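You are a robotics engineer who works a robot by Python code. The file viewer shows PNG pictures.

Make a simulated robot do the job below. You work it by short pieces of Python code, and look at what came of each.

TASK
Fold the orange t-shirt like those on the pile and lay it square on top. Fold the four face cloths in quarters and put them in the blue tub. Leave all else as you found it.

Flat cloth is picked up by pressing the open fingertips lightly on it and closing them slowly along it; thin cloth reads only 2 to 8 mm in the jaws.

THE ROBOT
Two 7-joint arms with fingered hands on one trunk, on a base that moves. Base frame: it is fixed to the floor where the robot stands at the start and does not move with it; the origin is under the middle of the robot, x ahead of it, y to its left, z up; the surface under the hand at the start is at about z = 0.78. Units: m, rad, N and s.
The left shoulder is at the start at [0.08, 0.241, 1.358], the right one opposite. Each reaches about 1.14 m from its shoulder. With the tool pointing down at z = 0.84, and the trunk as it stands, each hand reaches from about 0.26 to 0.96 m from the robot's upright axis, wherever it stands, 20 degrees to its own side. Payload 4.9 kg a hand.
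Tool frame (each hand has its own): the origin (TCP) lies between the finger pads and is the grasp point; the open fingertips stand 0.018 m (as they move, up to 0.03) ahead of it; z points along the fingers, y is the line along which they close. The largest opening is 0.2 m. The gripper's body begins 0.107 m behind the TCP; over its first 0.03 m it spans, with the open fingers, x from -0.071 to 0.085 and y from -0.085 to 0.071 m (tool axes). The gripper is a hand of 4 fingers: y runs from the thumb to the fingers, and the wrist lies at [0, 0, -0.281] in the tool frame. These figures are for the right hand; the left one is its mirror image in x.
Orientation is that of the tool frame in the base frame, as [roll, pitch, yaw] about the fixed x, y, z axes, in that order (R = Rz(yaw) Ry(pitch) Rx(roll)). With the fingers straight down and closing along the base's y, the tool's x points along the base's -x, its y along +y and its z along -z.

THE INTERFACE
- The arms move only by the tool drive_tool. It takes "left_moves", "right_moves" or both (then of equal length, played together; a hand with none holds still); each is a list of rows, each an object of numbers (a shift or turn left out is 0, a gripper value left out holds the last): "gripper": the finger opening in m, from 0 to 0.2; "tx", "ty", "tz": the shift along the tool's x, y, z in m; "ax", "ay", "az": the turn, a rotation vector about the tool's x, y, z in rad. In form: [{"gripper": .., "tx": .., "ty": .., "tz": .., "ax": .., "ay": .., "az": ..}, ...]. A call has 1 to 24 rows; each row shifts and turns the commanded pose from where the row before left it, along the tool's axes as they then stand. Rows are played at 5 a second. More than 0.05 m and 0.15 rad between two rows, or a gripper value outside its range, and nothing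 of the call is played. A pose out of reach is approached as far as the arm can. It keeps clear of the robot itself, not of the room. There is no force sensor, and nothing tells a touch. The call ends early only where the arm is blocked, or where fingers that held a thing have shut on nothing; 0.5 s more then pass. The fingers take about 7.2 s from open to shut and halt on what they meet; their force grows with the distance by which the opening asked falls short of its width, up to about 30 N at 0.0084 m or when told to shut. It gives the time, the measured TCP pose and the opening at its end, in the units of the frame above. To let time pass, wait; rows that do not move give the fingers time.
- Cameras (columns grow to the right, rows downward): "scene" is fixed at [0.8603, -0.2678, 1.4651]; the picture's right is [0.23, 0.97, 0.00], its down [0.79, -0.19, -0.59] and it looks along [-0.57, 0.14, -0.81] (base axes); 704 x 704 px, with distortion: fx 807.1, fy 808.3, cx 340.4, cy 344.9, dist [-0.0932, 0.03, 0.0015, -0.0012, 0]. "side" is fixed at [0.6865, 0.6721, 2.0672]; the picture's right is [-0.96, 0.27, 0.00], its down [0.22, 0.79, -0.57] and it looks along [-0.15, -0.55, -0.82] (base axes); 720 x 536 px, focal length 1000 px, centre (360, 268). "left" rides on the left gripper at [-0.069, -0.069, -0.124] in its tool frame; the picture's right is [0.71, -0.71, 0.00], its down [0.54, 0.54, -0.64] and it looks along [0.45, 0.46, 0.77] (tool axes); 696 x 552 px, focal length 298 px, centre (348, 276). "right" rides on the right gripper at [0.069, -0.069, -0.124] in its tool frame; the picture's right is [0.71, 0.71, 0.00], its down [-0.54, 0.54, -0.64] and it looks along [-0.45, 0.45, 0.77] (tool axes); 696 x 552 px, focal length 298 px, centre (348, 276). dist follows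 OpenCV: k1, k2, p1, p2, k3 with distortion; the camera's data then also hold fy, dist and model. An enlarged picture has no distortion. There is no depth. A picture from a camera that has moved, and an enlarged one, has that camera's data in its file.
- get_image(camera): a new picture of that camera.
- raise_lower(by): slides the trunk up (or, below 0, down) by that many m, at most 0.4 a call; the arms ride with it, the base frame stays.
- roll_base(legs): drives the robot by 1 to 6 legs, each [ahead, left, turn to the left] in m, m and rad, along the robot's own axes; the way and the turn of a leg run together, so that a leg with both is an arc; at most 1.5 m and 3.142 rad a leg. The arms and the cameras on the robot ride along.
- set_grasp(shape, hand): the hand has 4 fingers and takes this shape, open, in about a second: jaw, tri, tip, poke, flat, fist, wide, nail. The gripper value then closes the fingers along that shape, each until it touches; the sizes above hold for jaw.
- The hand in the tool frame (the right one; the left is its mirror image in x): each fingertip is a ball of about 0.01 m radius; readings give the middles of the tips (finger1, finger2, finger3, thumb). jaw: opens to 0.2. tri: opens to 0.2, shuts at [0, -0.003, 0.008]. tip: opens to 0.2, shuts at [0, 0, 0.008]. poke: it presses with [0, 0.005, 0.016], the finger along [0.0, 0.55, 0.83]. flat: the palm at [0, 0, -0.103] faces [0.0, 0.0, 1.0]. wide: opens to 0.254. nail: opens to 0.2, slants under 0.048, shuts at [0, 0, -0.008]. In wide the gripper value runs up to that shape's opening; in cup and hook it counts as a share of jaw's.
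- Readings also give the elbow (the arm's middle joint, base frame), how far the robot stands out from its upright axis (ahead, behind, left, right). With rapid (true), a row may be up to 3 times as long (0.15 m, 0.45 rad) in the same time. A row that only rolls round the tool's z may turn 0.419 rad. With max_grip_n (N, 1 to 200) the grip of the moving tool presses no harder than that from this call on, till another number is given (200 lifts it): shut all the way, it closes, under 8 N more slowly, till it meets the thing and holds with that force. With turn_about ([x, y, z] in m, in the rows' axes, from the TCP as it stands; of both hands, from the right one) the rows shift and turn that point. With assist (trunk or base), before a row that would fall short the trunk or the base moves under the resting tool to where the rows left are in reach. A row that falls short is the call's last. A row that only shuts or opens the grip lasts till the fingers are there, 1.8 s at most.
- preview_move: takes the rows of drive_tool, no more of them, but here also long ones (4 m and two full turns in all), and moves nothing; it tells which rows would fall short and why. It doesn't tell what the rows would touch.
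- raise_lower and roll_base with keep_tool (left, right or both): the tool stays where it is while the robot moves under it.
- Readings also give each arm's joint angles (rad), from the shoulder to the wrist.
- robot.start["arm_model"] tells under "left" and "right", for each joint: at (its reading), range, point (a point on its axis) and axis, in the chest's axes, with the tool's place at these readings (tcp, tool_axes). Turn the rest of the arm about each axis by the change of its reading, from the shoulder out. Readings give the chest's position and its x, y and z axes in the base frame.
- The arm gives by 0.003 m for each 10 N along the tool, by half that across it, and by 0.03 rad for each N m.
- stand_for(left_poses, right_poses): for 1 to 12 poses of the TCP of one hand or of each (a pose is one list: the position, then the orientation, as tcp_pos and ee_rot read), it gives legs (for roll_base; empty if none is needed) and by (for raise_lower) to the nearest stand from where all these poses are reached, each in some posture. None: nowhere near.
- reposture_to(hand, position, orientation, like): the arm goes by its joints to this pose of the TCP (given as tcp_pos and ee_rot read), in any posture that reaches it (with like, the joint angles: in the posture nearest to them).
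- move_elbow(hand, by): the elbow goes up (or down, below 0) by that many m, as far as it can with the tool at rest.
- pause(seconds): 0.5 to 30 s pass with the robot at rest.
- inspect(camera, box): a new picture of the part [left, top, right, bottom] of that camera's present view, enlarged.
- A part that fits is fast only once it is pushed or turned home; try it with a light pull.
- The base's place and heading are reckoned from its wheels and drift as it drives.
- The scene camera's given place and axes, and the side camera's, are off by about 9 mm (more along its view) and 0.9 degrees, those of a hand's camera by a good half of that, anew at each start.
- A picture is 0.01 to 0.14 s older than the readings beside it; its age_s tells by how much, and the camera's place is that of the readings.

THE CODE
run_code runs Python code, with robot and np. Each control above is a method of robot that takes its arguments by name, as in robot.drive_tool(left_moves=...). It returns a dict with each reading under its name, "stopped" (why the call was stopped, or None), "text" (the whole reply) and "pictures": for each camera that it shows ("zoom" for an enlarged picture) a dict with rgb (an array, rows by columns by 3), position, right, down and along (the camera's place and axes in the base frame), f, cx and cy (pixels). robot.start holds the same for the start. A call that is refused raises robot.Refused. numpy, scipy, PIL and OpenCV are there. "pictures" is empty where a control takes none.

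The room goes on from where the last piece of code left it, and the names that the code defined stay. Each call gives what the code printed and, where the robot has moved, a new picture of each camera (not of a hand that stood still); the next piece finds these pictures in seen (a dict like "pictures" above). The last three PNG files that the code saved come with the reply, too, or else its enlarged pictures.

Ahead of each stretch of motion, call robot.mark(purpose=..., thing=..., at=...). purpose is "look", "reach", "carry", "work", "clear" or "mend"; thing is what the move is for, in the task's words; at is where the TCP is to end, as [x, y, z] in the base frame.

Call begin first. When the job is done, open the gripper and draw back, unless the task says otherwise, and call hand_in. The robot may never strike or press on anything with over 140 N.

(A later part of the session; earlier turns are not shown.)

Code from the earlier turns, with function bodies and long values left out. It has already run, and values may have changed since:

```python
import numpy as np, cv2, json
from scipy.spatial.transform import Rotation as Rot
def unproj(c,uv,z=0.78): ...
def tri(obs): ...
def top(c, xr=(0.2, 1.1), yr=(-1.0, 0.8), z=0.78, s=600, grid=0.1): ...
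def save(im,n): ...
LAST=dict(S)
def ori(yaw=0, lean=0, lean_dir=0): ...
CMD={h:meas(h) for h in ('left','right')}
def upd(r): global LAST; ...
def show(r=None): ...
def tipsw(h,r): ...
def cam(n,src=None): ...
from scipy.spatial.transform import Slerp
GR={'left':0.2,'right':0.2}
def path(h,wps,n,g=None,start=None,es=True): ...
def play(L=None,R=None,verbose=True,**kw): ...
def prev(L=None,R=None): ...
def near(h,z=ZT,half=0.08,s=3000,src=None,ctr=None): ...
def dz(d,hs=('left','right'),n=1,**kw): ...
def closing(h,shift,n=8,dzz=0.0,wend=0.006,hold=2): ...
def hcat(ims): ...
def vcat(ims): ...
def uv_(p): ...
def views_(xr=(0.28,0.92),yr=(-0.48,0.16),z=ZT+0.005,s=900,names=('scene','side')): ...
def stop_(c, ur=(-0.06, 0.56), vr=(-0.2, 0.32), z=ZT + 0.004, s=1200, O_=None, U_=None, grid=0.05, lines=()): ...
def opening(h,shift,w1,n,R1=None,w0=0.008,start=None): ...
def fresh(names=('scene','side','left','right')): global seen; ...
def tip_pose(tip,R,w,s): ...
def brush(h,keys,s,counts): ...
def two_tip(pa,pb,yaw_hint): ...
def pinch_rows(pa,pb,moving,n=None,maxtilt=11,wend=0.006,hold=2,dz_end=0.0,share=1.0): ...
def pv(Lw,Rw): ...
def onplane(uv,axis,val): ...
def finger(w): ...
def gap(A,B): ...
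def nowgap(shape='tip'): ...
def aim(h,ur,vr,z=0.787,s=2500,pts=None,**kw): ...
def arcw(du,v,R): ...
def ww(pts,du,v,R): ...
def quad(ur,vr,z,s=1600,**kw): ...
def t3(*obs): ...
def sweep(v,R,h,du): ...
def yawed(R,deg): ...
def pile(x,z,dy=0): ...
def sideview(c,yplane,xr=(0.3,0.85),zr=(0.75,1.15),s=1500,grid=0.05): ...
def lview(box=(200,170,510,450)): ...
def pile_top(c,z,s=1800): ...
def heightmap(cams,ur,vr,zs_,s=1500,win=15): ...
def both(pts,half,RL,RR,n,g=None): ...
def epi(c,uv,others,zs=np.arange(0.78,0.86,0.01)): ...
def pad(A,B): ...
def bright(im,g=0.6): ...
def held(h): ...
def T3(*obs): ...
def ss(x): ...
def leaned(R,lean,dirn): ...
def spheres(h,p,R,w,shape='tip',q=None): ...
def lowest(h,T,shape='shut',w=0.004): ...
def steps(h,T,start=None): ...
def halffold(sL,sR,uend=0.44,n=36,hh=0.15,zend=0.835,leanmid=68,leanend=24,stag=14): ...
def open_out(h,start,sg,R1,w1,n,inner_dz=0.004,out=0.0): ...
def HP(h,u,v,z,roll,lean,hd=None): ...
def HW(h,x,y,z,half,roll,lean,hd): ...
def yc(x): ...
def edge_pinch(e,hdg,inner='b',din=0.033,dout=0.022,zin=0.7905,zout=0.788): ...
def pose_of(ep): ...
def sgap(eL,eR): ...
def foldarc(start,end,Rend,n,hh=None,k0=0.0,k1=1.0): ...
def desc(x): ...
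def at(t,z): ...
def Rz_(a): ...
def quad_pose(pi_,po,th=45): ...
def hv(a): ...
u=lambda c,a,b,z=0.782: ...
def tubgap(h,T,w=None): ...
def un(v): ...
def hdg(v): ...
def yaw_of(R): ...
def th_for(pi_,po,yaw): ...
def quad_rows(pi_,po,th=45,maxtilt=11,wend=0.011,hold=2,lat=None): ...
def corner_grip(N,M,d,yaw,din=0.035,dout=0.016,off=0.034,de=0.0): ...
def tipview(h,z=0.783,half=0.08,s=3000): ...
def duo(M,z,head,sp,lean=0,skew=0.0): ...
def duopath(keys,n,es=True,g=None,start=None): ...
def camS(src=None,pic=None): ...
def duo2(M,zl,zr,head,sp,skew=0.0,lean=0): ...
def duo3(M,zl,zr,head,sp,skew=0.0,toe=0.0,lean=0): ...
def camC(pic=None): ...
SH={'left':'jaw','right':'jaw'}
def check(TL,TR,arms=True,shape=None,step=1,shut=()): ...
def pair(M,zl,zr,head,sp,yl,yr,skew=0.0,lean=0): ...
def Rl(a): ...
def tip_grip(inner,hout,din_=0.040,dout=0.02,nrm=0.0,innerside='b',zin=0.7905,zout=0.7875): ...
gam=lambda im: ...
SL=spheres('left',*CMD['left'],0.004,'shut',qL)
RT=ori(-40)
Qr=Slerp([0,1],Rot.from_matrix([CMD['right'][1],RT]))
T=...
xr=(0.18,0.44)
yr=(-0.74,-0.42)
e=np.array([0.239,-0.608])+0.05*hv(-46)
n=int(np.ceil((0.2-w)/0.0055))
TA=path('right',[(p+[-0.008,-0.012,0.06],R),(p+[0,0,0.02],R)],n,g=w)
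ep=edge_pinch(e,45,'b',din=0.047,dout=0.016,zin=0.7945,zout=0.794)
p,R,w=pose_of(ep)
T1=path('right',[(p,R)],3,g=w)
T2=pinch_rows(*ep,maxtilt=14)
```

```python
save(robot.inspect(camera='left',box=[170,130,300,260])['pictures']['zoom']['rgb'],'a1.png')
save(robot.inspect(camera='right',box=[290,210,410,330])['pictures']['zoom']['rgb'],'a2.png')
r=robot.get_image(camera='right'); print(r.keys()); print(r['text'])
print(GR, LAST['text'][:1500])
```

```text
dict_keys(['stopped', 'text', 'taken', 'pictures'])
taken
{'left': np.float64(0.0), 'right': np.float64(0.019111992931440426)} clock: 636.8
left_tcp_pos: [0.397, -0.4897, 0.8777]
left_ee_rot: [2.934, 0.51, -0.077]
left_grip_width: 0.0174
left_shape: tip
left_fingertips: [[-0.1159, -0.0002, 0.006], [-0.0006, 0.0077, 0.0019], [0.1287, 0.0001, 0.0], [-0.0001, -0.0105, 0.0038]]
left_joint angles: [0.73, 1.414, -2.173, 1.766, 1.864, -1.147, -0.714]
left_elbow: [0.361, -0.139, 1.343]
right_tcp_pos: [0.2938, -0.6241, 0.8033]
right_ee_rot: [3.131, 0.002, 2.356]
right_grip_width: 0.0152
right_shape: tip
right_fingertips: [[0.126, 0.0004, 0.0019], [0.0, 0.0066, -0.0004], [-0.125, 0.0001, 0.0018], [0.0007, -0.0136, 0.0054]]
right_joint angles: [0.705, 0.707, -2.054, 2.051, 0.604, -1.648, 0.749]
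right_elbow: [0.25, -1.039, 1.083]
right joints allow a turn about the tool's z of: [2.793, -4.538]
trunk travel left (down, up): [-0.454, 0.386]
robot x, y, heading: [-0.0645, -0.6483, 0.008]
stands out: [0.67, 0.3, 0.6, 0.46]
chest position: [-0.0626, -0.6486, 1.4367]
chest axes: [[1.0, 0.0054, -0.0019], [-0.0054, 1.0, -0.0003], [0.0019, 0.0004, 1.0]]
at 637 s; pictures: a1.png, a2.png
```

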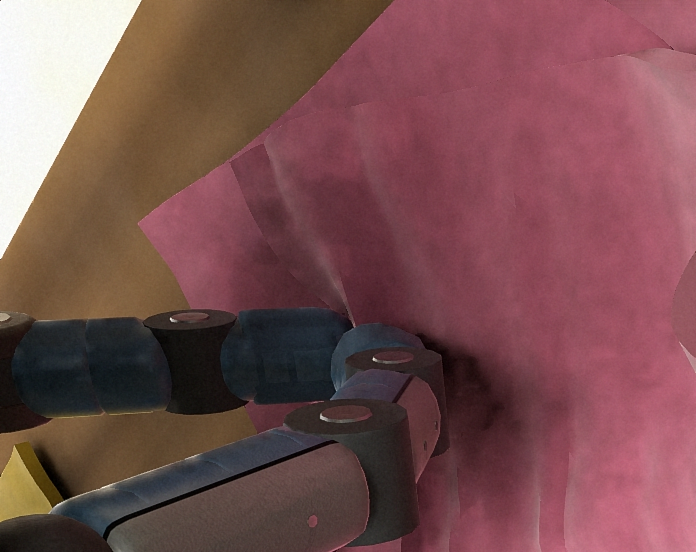

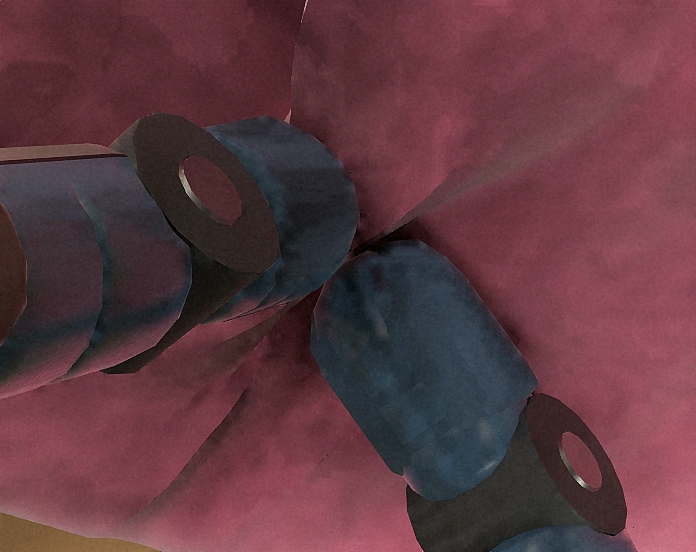

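```python
pc,Rc=CMD['right']
Tc=[(pc,Rc,g) for g in (0.014,0.009,0.004,0.0,0.0)]
RR=leaned(ori(-20),25,165); RL=leaned(leaned(ori(170),6,-100),27,168)
TR=path('right',[([0.31,-0.635,0.845],Slerp([0,1],Rot.from_matrix([Rc,RR]))(0.4).as_matrix()),([0.352,-0.662,0.885],RR)],9)
TL=path('left',[([0.405,-0.484,0.885],RL)],9)
prev(TL,TR); print(check(TL,TR,step=2,shut=('left','right'))); print(lowest('right',TR),lowest('left',TL))
play(None,Tc,verbose=False)
play(TL[:4],TR[:4]); fresh()
save(robot.inspect(camera='right',box=[230,100,510,380])['pictures']['zoom']['rgb'],'a2.png')
```

```text
every row is in reach
left fingertips at the last pose, as now bent (base frame): [[0.3, -0.467, 0.932], [0.403, -0.493, 0.884], [0.518, -0.504, 0.826], [0.404, -0.474, 0.88]]
right fingertips at the last pose, as now bent (base frame): [[0.248, -0.623, 0.931], [0.354, -0.654, 0.883], [0.451, -0.699, 0.831], [0.346, -0.673, 0.881]]
gaps mm [65, 65, 57, 54, 55] q {'left': [0.63, 1.47, -2.19, 1.78, 1.8, -1.2, -0.69], 'right': [0.71, 0.85, -1.75, 1.89, 1.27, -1.68, 0.04]}
54
[0.788, 0.794, 0.801, 0.806, 0.809, 0.812, 0.814, 0.814, 0.814] [0.799, 0.8, 0.802, 0.803, 0.805, 0.806, 0.808, 0.809, 0.81]
t 640.8 stopped None
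left [ 0.4004 -0.4884  0.8803] err [-0.  -1.  -0.7] rot [-0.1  0.   0.2] grip 0.0174 q [0.686, 1.443, -2.185, 1.775, 1.843, -1.155, -0.709]
right [ 0.3122 -0.6356  0.8481] err [0.7 0.3 0.8] rot [-0.1 -0.  -0.1] grip 0.013 q [0.73, 0.78, -1.922, 2.051, 0.904, -1.634, 0.473]
left tips [[-0.1159, -0.0002, 0.006], [0.0006, 0.007, 0.0019], [0.1287, 0.0001, 0.0], [-0.0001, -0.012, 0.0042]]
right tips [[0.1153, 0.0007, 0.0062], [-0.0003, 0.0089, 0.0051], [-0.1295, 0.0001, -0.0004], [-0.0006, -0.0105, 0.0046]]
at 641 s; pictures: scene, right, left, side, a2.png
```

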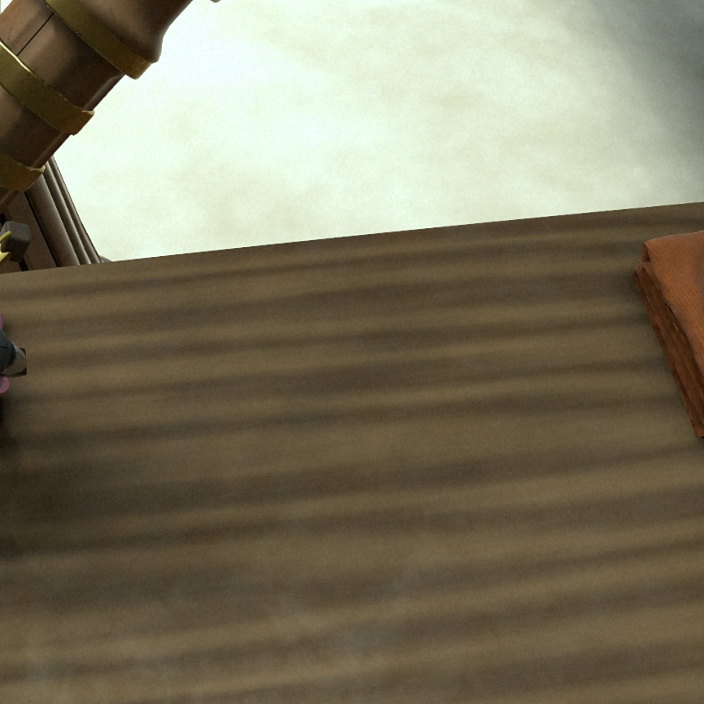

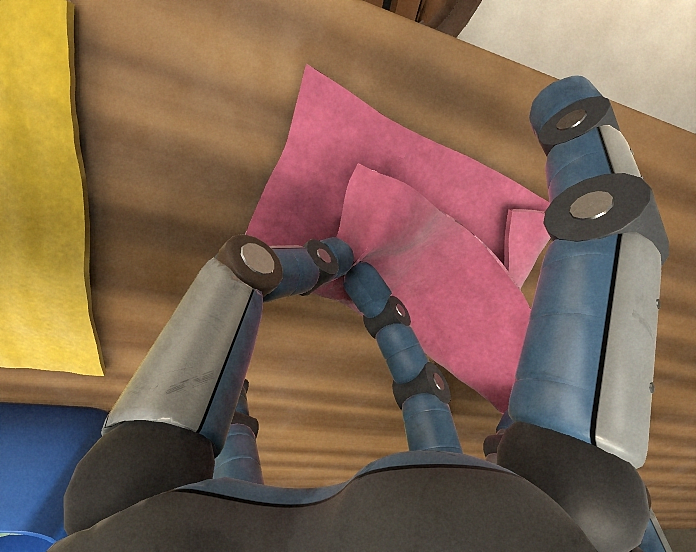

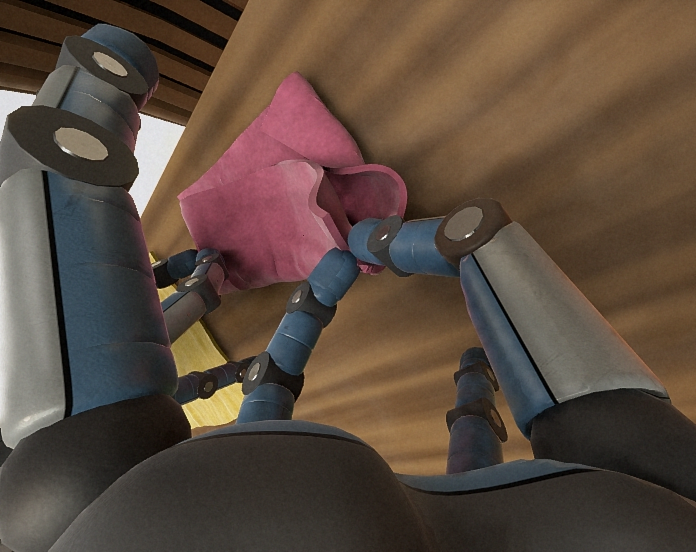

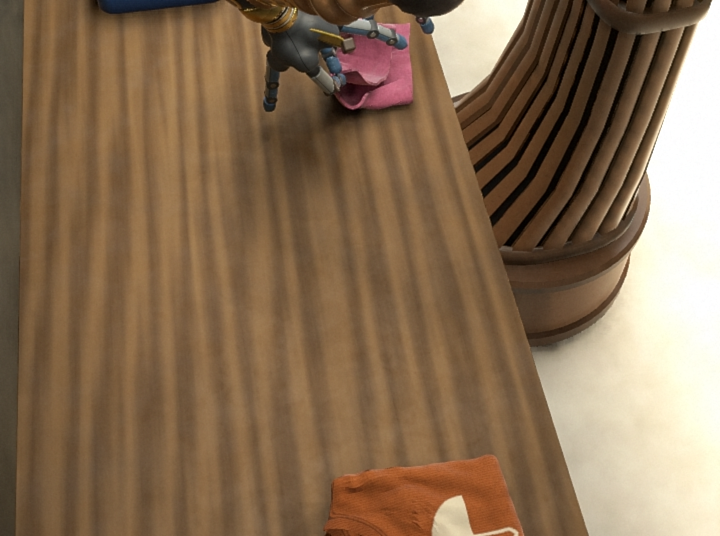

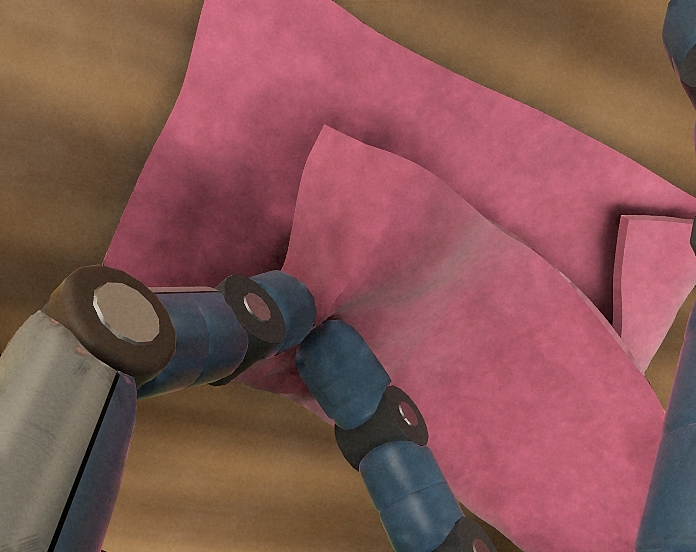

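```python
TR=path('right',[([0.352,-0.658,0.89],RR),([0.378,-0.668,0.905],RR)],8)
TL=path('left',[([0.43,-0.487,0.905],RL)],8)
prev(TL,TR); print(check(TL,TR,step=2,shut=('left','right')))
play(TL,TR); fresh()
save(robot.inspect(camera='side',box=[290,0,440,130])['pictures']['zoom']['rgb'],'a1.png')
```

```text
every row is in reach
left fingertips at the last pose, as now bent (base frame): [[0.325, -0.47, 0.952], [0.429, -0.496, 0.903], [0.543, -0.507, 0.846], [0.43, -0.476, 0.9]]
right fingertips at the last pose, as now bent (base frame): [[0.278, -0.63, 0.949], [0.379, -0.659, 0.901], [0.488, -0.709, 0.851], [0.373, -0.678, 0.902]]
gaps mm [63, 62, 60, 61, 62] q {'left': [0.61, 1.5, -2.15, 1.74, 1.85, -1.23, -0.73], 'right': [0.68, 0.89, -1.69, 1.86, 1.32, -1.7, 0.02]}
60
t 643.0 stopped None
left [ 0.4302 -0.4883  0.9042] err [ 0.2 -1.3 -0.8] rot [-0.   0.3  0. ] grip 0.0174 q [0.62, 1.489, -2.149, 1.74, 1.847, -1.237, -0.73]
right [ 0.3788 -0.6671  0.9054] err [0.8 0.9 0.4] rot [ 0.1  0.2 -0.1] grip 0.013 q [0.677, 0.894, -1.696, 1.859, 1.326, -1.691, 0.024]
left tips [[-0.1159, -0.0002, 0.006], [0.0006, 0.007, 0.0019], [0.1287, 0.0001, 0.0], [0.0001, -0.0123, 0.0054]]
right tips [[0.1153, 0.0007, 0.0062], [-0.0013, 0.0088, 0.0046], [-0.1295, 0.0001, -0.0004], [-0.0006, -0.0105, 0.0046]]
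at 643 s; pictures: scene, right, left, side, a1.png
```

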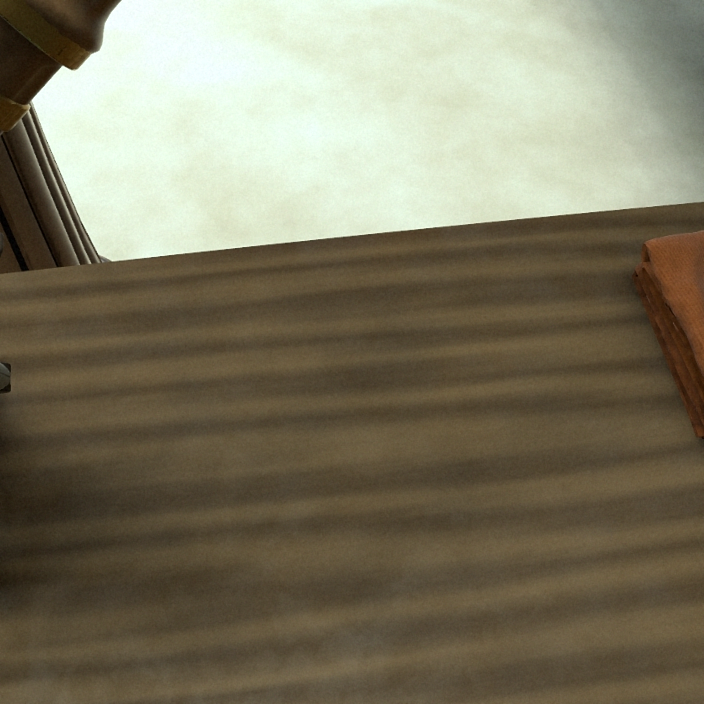

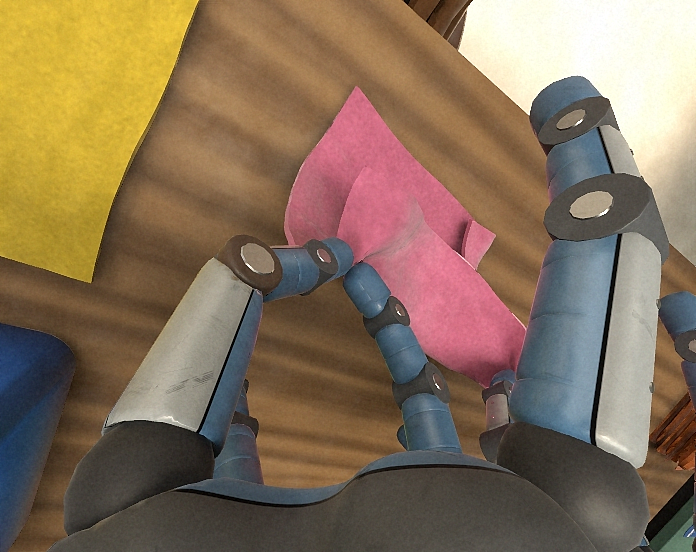

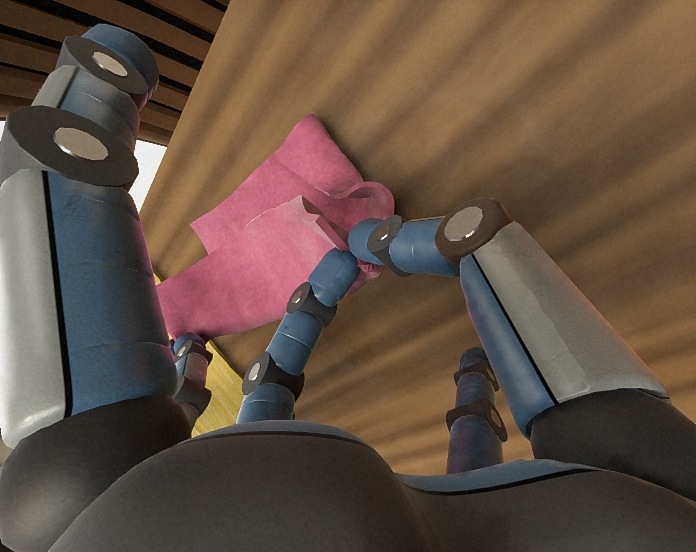

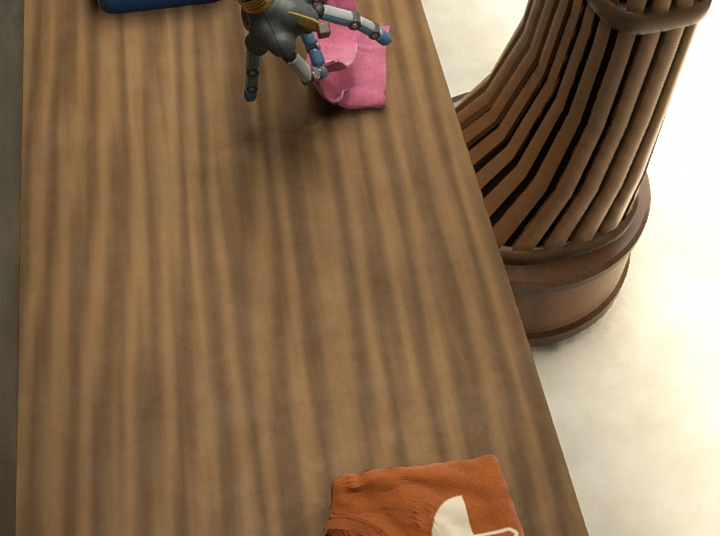

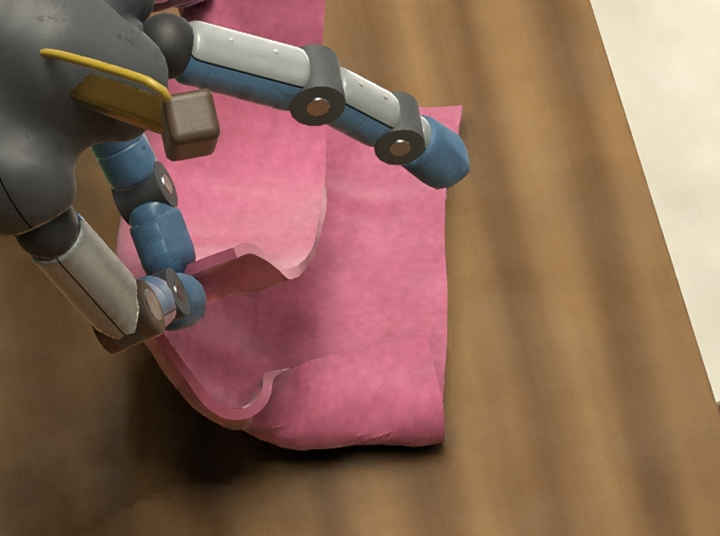

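```python
RL2=leaned(ori(177),25,177); RR2=leaned(ori(-5),25,177)
Ql=Slerp([0,1],Rot.from_matrix([RL,RL2])); Qr=Slerp([0,1],Rot.from_matrix([RR,RR2]))
TL=path('left',[([0.41,-0.455,0.975],Ql(0.4).as_matrix()),([0.365,-0.36,1.015],RL2)],12)
TR=path('right',[([0.375,-0.638,0.975],Qr(0.4).as_matrix()),([0.355,-0.547,1.015],RR2)],12)
print([round(np.linalg.norm(a[0]-b[0]),3) for a,b in zip(TL,TR)])
prev(TL,TR); print(check(TL,TR,step=2,shut=('left','right')))
robot.mark(purpose='mend',thing='pink face cloth',at=[0.365,-0.36,1.015])
play(TL,TR); fresh()
save(robot.inspect(camera='side',box=[290,0,460,170])['pictures']['zoom']['rgb'],'a1.png')
```

```text
[np.float64(0.188), np.float64(0.188), np.float64(0.188), np.float64(0.188), np.float64(0.188), np.float64(0.188), np.float64(0.188), np.float64(0.188), np.float64(0.188), np.float64(0.187), np.float64(0.187), np.float64(0.187)]
every row is in reach
left fingertips at the last pose, as now bent (base frame): [[0.257, -0.356, 1.059], [0.364, -0.369, 1.013], [0.481, -0.367, 0.96], [0.363, -0.349, 1.01]]
right fingertips at the last pose, as now bent (base frame): [[0.249, -0.537, 1.059], [0.355, -0.538, 1.011], [0.472, -0.557, 0.961], [0.352, -0.557, 1.011]]
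gaps mm [61, 60, 56, 52, 49, 46, 45] q {'left': [0.94, 1.75, -2.12, 2.11, 1.85, -1.25, -0.65], 'right': [0.29, 1.02, -1.49, 1.83, 1.5, -1.77, 0.08]}
45
t 646.7 stopped None
left [ 0.3646 -0.3602  1.0145] err [-0.4 -0.2 -0.5] rot [-0.1  0.1 -0.1] grip 0.0174 q [0.942, 1.745, -2.121, 2.107, 1.843, -1.248, -0.653]
right [ 0.3548 -0.5461  1.0151] err [-0.2  0.9  0.1] rot [ 0.2  0.2 -0.3] grip 0.013 q [0.293, 1.059, -1.525, 1.834, 1.527, -1.726, 0.086]
left tips [[-0.1159, -0.0002, 0.006], [-0.0004, 0.0081, 0.0017], [0.1287, 0.0001, 0.0], [0.0001, -0.0123, 0.0054]]
right tips [[0.1153, 0.0007, 0.0062], [-0.0012, 0.0089, 0.0039], [-0.1295, 0.0001, -0.0004], [-0.0006, -0.0105, 0.0046]]
at 648 s; pictures: scene, right, left, side, a1.png
```

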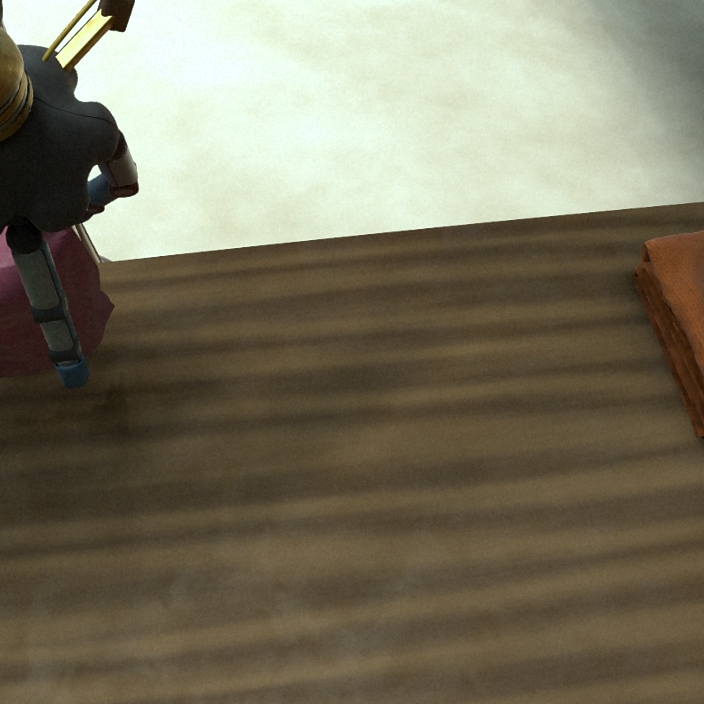

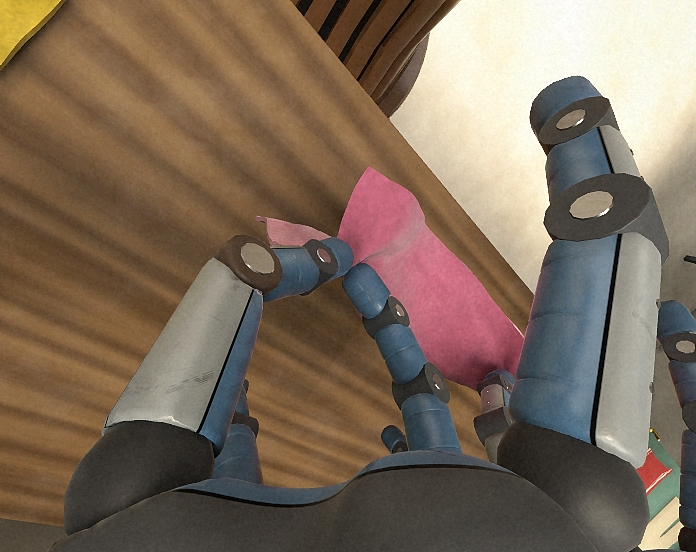

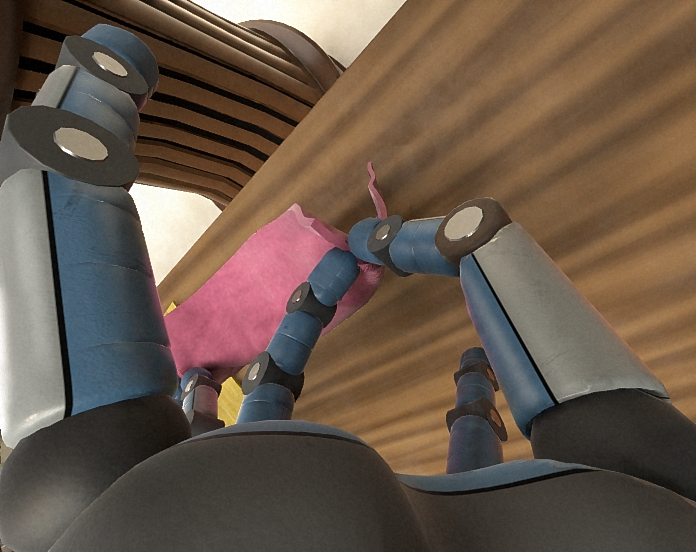

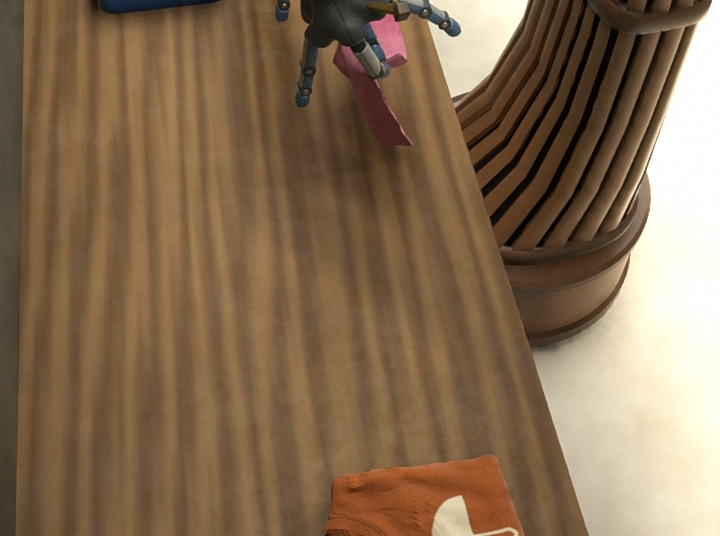

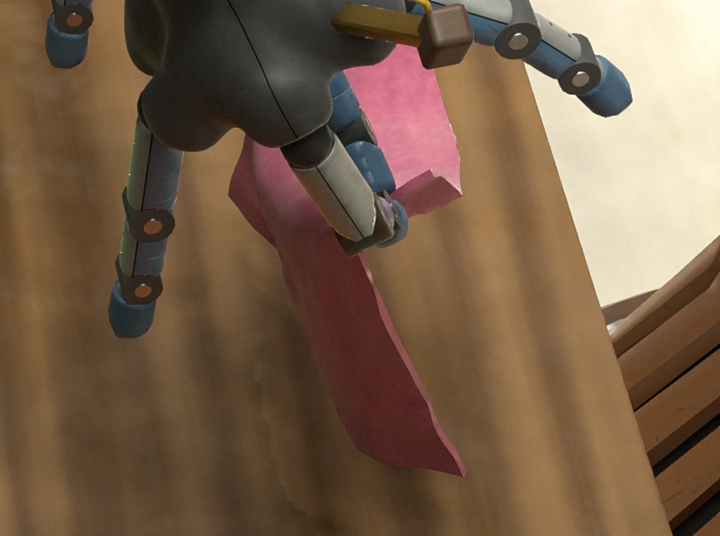

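```python
zs=camS(pic=robot.inspect(camera='side',box=[290,0,460,170])['pictures']['zoom'])
zc=camC(robot.inspect(camera='scene',box=[0,190,200,400])['pictures']['zoom']); save(zc['rgb'],'a1.png')
print('B_L'); T3((zs,(464,474)),(camC(seen['scene']),(113,305)),(cam('left'),(370,162)))
print('B_R'); T3((zs,(230,195)),(cam('right'),(257,217)))
print('T_L'); T3((zs,(461,195)),(cam('left'),(296,205)))
save(robot.inspect(camera='right',box=[230,150,400,300])['pictures']['zoom']['rgb'],'a2.png')
save(robot.inspect(camera='left',box=[260,140,440,340])['pictures']['zoom']['rgb'],'a3.png')
for z_ in (0.79,0.80,0.81,0.82): print(z_,unproj(cam('right'),np.array([257,217.]),z_).round(3),[unproj(camC(seen['scene']),np.array(u,float),z_).round(3).tolist() for u in ((113,305),(100,343),(50,372),(0,377))])
```

```text
B_L
[ 0.3103 -0.3525  0.8138] uv [0.3103 0.3525] [array([ 15.2, -13.4]), array([-2.3,  5.4]), array([ 7.3, -0.9])]
B_R
[ 0.3844 -0.5785  0.8088] uv [0.3844 0.5785] [array([1.9, 0.3]), array([-0.7,  0.6])]
T_L
[ 0.3163 -0.3839  0.9744] uv [0.3163 0.3839] [array([ 3.1, -0.5]), array([1.5, 1.8])]
0.79 [ 0.386 -0.576  0.79 ] [[0.284, -0.353, 0.79], [0.33, -0.37, 0.79], [0.354, -0.423, 0.79], [0.348, -0.473, 0.79]]
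0.8 [ 0.385 -0.577  0.8  ] [[0.292, -0.352, 0.8], [0.338, -0.369, 0.8], [0.362, -0.42, 0.8], [0.356, -0.469, 0.8]]
0.81 [ 0.383 -0.578  0.81 ] [[0.3, -0.35, 0.81], [0.346, -0.367, 0.81], [0.369, -0.418, 0.81], [0.363, -0.466, 0.81]]
0.82 [ 0.382 -0.579  0.82 ] [[0.309, -0.349, 0.82], [0.354, -0.365, 0.82], [0.377, -0.415, 0.82], [0.371, -0.463, 0.82]]
at 650 s; pictures: a1.png, a2.png, a3.png
```

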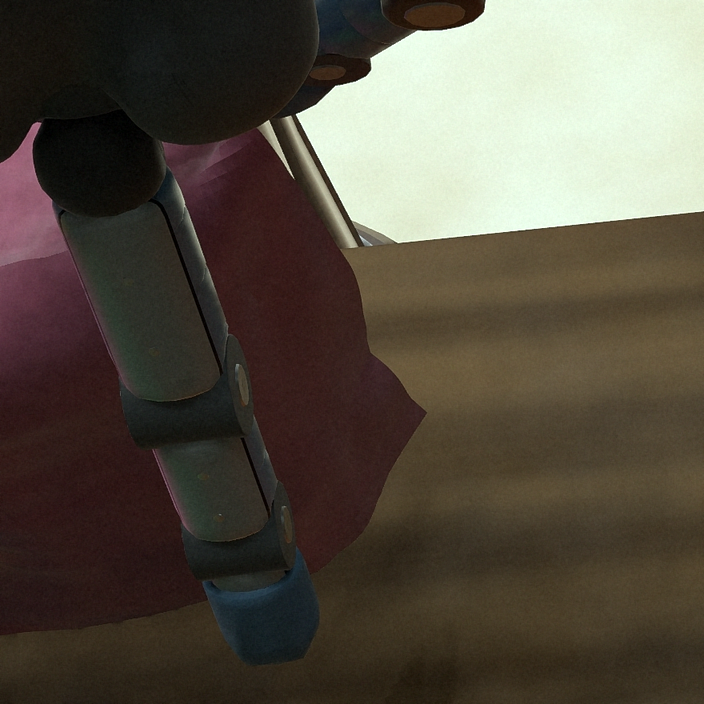

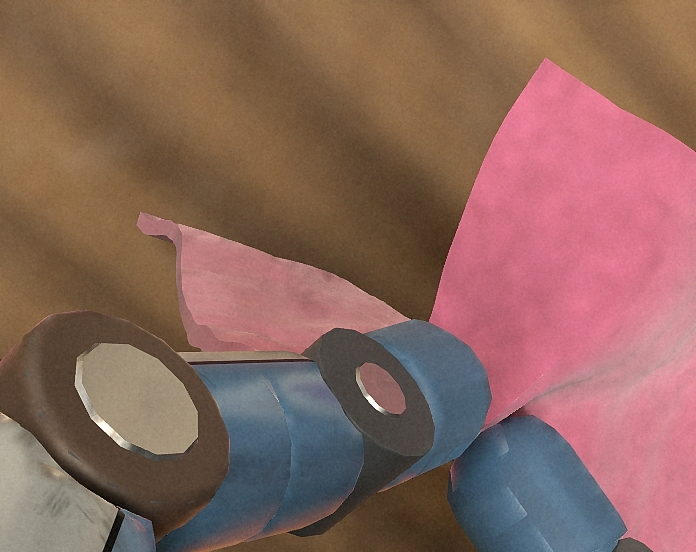

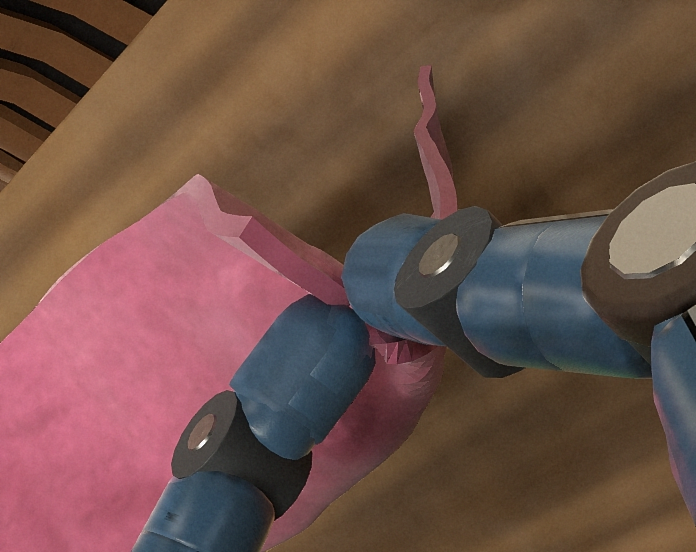

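```python
RL3=leaned(ori(172),25,177); RR3=leaned(ori(-5),25,177)
TL=path('left',[([0.385,-0.362,0.987],RL3),([0.45,-0.372,0.935],RL3)],9)
TR=path('right',[([0.378,-0.550,0.987],RR3),([0.443,-0.562,0.935],RR3)],9)
print([round(np.linalg.norm(a[0]-b[0]),3) for a,b in zip(TL,TR)])
prev(TL,TR); print(check(TL,TR,step=2,shut=('left','right')))
robot.mark(purpose='work',thing='pink face cloth',at=[0.45,-0.372,0.935])
play(TL,TR); fresh()
save(robot.inspect(camera='side',box=[270,20,440,190])['pictures']['zoom']['rgb'],'a1.png')
```

```text
[np.float64(0.187), np.float64(0.188), np.float64(0.188), np.float64(0.188), np.float64(0.189), np.float64(0.189), np.float64(0.19), np.float64(0.19), np.float64(0.19)]
every row is in reach
left fingertips at the last pose, as now bent (base frame): [[0.343, -0.357, 0.978], [0.448, -0.381, 0.933], [0.565, -0.39, 0.88], [0.449, -0.361, 0.93]]
right fingertips at the last pose, as now bent (base frame): [[0.337, -0.552, 0.979], [0.443, -0.553, 0.932], [0.56, -0.572, 0.881], [0.44, -0.572, 0.931]]
gaps mm [46, 47, 48, 48, 49] q {'left': [0.79, 1.59, -2.16, 1.78, 1.82, -1.27, -0.86], 'right': [0.27, 1.05, -1.56, 1.53, 1.47, -1.67, -0.2]}
46
t 652.1 stopped None
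left [ 0.4492 -0.3723  0.9345] err [-0.8 -0.3 -0.5] rot [-0.   0.2  0.3] grip 0.0174 q [0.791, 1.593, -2.171, 1.782, 1.829, -1.262, -0.857]
right [ 0.4427 -0.5619  0.9356] err [-0.3  0.1  0.6] rot [ 0.1 -0.1  0.1] grip 0.013 q [0.274, 1.052, -1.562, 1.539, 1.473, -1.665, -0.197]
left tips [[-0.1159, -0.0002, 0.006], [0.0009, 0.008, 0.0024], [0.1287, 0.0001, 0.0], [0.0001, -0.0123, 0.0054]]
right tips [[0.1153, 0.0007, 0.0062], [-0.0012, 0.0089, 0.0039], [-0.1295, 0.0001, -0.0004], [-0.0006, -0.0105, 0.0046]]
at 653 s; pictures: scene, right, left, side, a1.png
```

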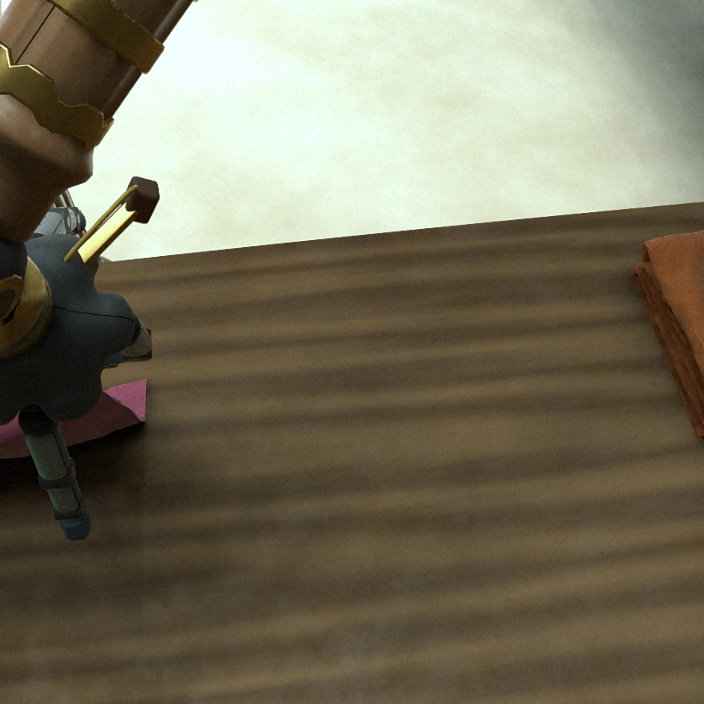

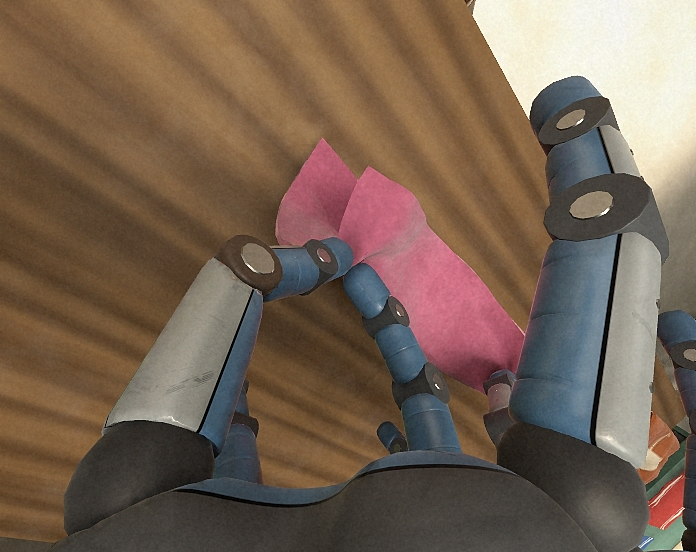

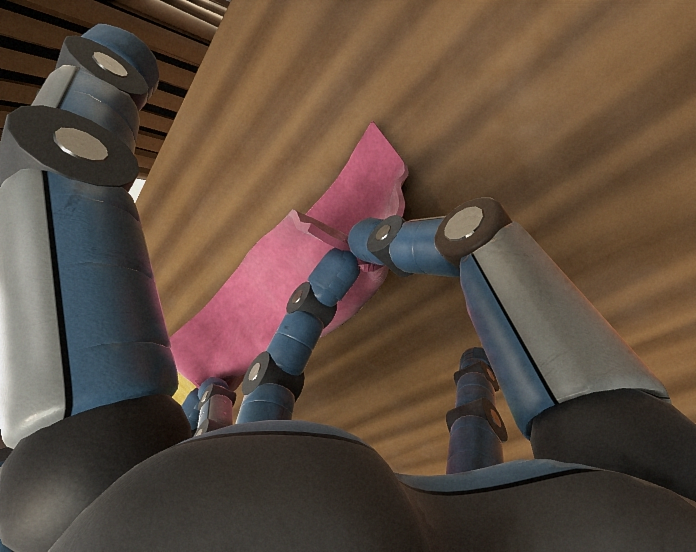

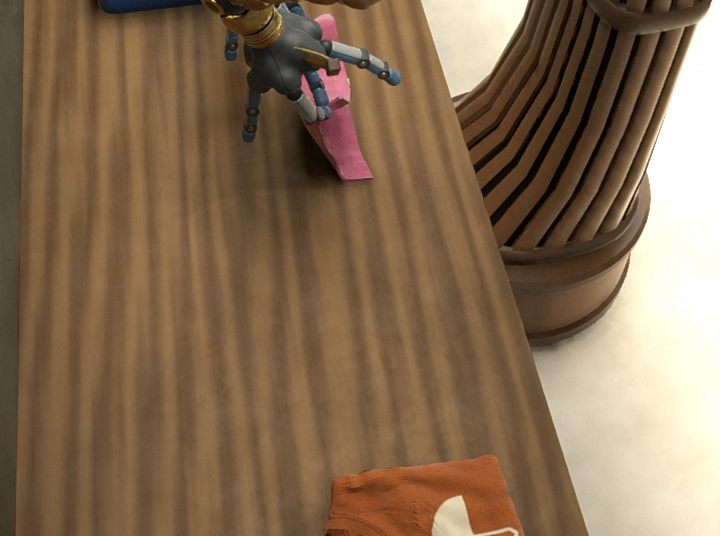

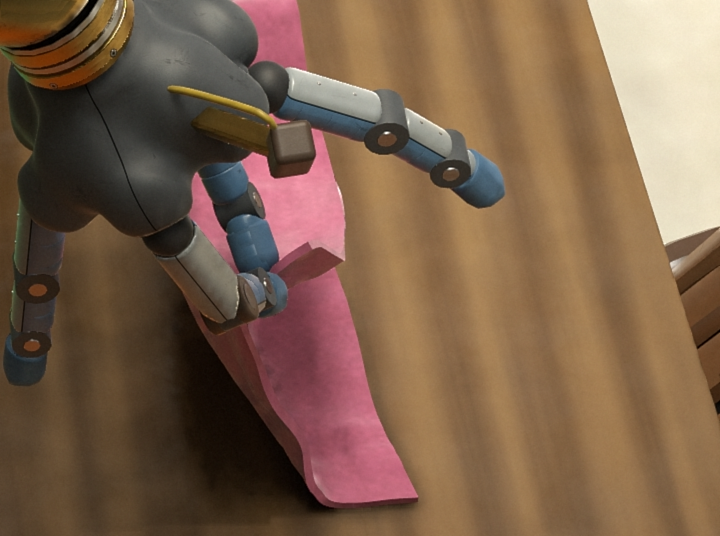

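```python
zs=camS(pic=robot.inspect(camera='side',box=[270,20,440,190])['pictures']['zoom'])
U=lambda c,u,z=0.783: unproj(c,np.array(u,float),z).round(4)
print('B_L',U(cam('left'),(372,122)),U(zs,(418,498)),U(camC(seen['scene']),(147,379)))
print('B_R',U(cam('right'),(322,137)))
print('edge',[U(zs,u).tolist() for u in ((385,435),(360,350),(342,285))],[U(cam('left'),u).tolist() for u in ((350,160),(330,188),(308,210))],U(cam('right'),(357,178)))
print('T_L'); T3((zs,(345,261)),(cam('left'),(294,210)))
print('T_R ray',[U(cam('right'),(369,165),z_).tolist() for z_ in (0.92,0.94,0.96)])
print('T_R'); T3((cam('right'),(369,165)),(camS(),(331,15)))
xr=(0.30,0.52); yr=(-0.64,-0.28)
save(hcat([top(cam('left'),xr,yr,0.783,1700,0.05),top(cam('right'),xr,yr,0.783,1700,0.05)]),'a3.png')
```

```text
B_L [ 0.378  -0.3377  0.783 ] [ 0.3835 -0.3288  0.783 ] [ 0.3813 -0.3287  0.783 ]
B_R [ 0.3695 -0.5916  0.783 ]
edge [[0.3887, -0.3746, 0.783], [0.3858, -0.4357, 0.783], [0.3828, -0.4839, 0.783]] [[0.3827, -0.3756, 0.783], [0.3836, -0.41, 0.783], [0.3789, -0.4451, 0.783]] [ 0.3775 -0.5418  0.783 ]
T_L
Traceback (most recent call last):
  File "code265", line 6, in <module>
    print('T_L'); T3((zs,(345,261)),(cam('left'),(294,210)))
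                  ~~^^^^^^^^^^^^^^^^^^^^^^^^^^^^^^^^^^^^^^^^
  File "code123", line 3, in T3
    p,e=tri([(c,np.array(uv,float)) for c,uv in obs]); print(p.round(4),'uv',uv_(p).round(4),e); return p
                                                                             ~~~^^^
  File "code25", line 2, in uv_
    def uv_(p): d=np.array(p[:2])-O; return np.array([d@U,d@V])
                                                      ~^~
ValueError: matmul: Input operand 1 does not have enough dimensions (has 0, gufunc core with signature (n?,k),(k,m?)->(n?,m?) requires 1)
at 653 s; pictures: 1150_zoom.png
```

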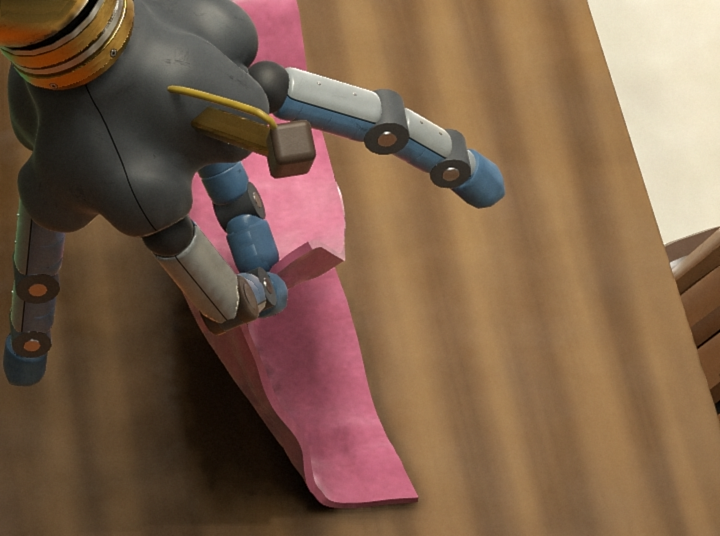

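```python
def UP(c,u,z=0.783): return unproj(c,np.array(u,float),z).round(4)
def T3(*obs):
    p,e=tri([(c,np.array(uv,float)) for c,uv in obs]); print(p.round(4),e); return p
print('T_L'); T3((zs,(345,261)),(cam('left'),(294,210)))
print('T_R ray',[UP(cam('right'),(369,165),z_).tolist() for z_ in (0.92,0.94,0.96)])
print('T_R'); T3((cam('right'),(369,165)),(camS(),(331,15)))
xr=(0.30,0.52); yr=(-0.64,-0.28)
save(hcat([top(cam('left'),xr,yr,0.783,1700,0.05),top(cam('right'),xr,yr,0.783,1700,0.05)]),'a3.png')
save(robot.inspect(camera='side',box=[280,0,380,90])['pictures']['zoom']['rgb'],'a1.png')
```

```text
T_L
[ 0.4024 -0.3957  0.8982] [array([ 3.8, -2.1]), array([2.9, 1.7])]
T_R ray [[0.3886, -0.5831, 0.92], [0.3927, -0.5895, 0.94], [0.3968, -0.5959, 0.96]]
T_R
[ 0.3875 -0.5812  0.9138] [array([-0.2,  0.3]), array([ 0.1, -0. ])]
at 653 s; pictures: a3.png, a1.png
```

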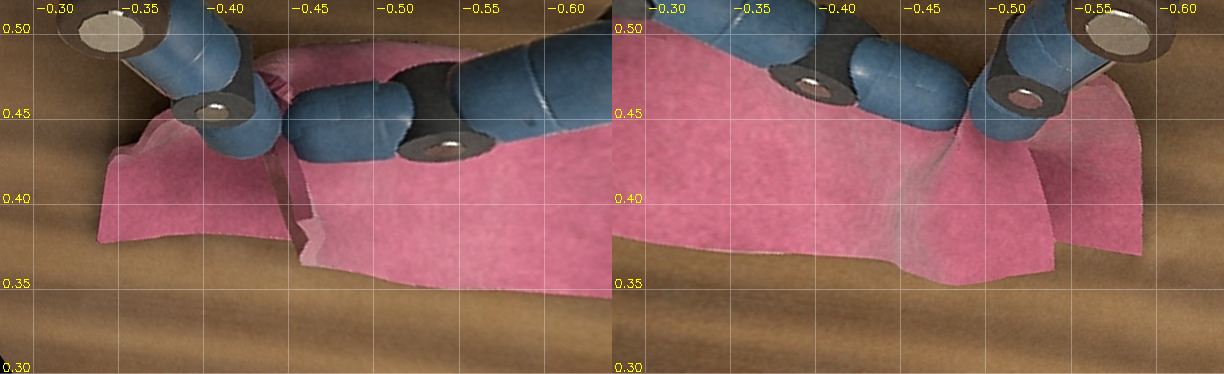

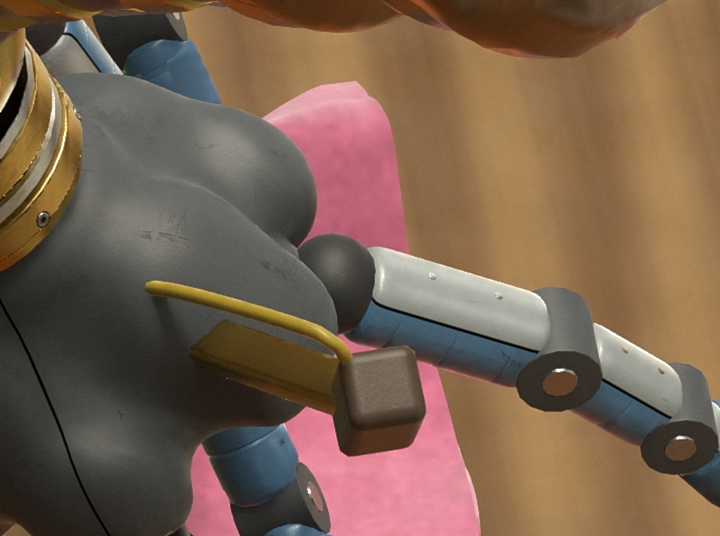

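```python
RL4=leaned(ori(172),24,177); RR4=leaned(ori(-3),24,177)
TL=path('left',[([0.462,-0.367,0.895],RL4),([0.425,-0.361,0.862],RL4)],8)
TR=path('right',[([0.455,-0.563,0.895],RR4),([0.417,-0.564,0.862],RR4)],8)
print([round(np.linalg.norm(a[0]-b[0]),3) for a,b in zip(TL,TR)]); print(lowest('left',TL),lowest('right',TR))
prev(TL,TR); print(check(TL,TR,step=2,shut=('left','right')))
robot.mark(purpose='work',thing='pink face cloth',at=[0.437,-0.358,0.81])
play(TL,TR); fresh()
save(robot.inspect(camera='side',box=[270,20,440,190])['pictures']['zoom']['rgb'],'a1.png')
xr=(0.30,0.52); yr=(-0.64,-0.28)
save(hcat([top(cam('left'),xr,yr,0.783,1700,0.05),top(cam('right'),xr,yr,0.783,1700,0.05)]),'a3.png')
```

```text
[np.float64(0.191), np.float64(0.193), np.float64(0.195), np.float64(0.197), np.float64(0.199), np.float64(0.201), np.float64(0.202), np.float64(0.203)]
[0.856, 0.846, 0.834, 0.822, 0.812, 0.803, 0.796, 0.793] [0.856, 0.846, 0.834, 0.822, 0.811, 0.802, 0.796, 0.792]
every row is in reach
left fingertips at the last pose, as now bent (base frame): [[0.317, -0.346, 0.904], [0.424, -0.37, 0.86], [0.541, -0.379, 0.81], [0.424, -0.35, 0.857]]
right fingertips at the last pose, as now bent (base frame): [[0.31, -0.558, 0.904], [0.417, -0.555, 0.859], [0.535, -0.57, 0.81], [0.415, -0.574, 0.858]]
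gaps mm [50, 53, 57, 61, 62] q {'left': [0.8, 1.51, -2.26, 1.76, 1.72, -1.17, -0.85], 'right': [0.29, 0.97, -1.65, 1.52, 1.38, -1.58, -0.26]}
50
t 654.8 stopped None
left [ 0.4247 -0.3614  0.8614] err [-0.3 -0.4 -0.6] rot [ 0.  -0.  -0.1] grip 0.0174 q [0.806, 1.497, -2.255, 1.759, 1.707, -1.18, -0.846]
right [ 0.4172 -0.5637  0.8629] err [0.2 0.3 0.9] rot [-0.1  0.  -0.1] grip 0.013 q [0.291, 0.97, -1.644, 1.518, 1.377, -1.581, -0.248]
left tips [[-0.1159, -0.0002, 0.006], [0.0009, 0.008, 0.0024], [0.1287, 0.0001, 0.0], [0.0001, -0.0123, 0.0054]]
right tips [[0.1153, 0.0007, 0.0062], [-0.0012, 0.0089, 0.0039], [-0.1295, 0.0001, -0.0004], [-0.0006, -0.0105, 0.0046]]
at 655 s; pictures: scene, right, left, side, a1.png, a3.png
```

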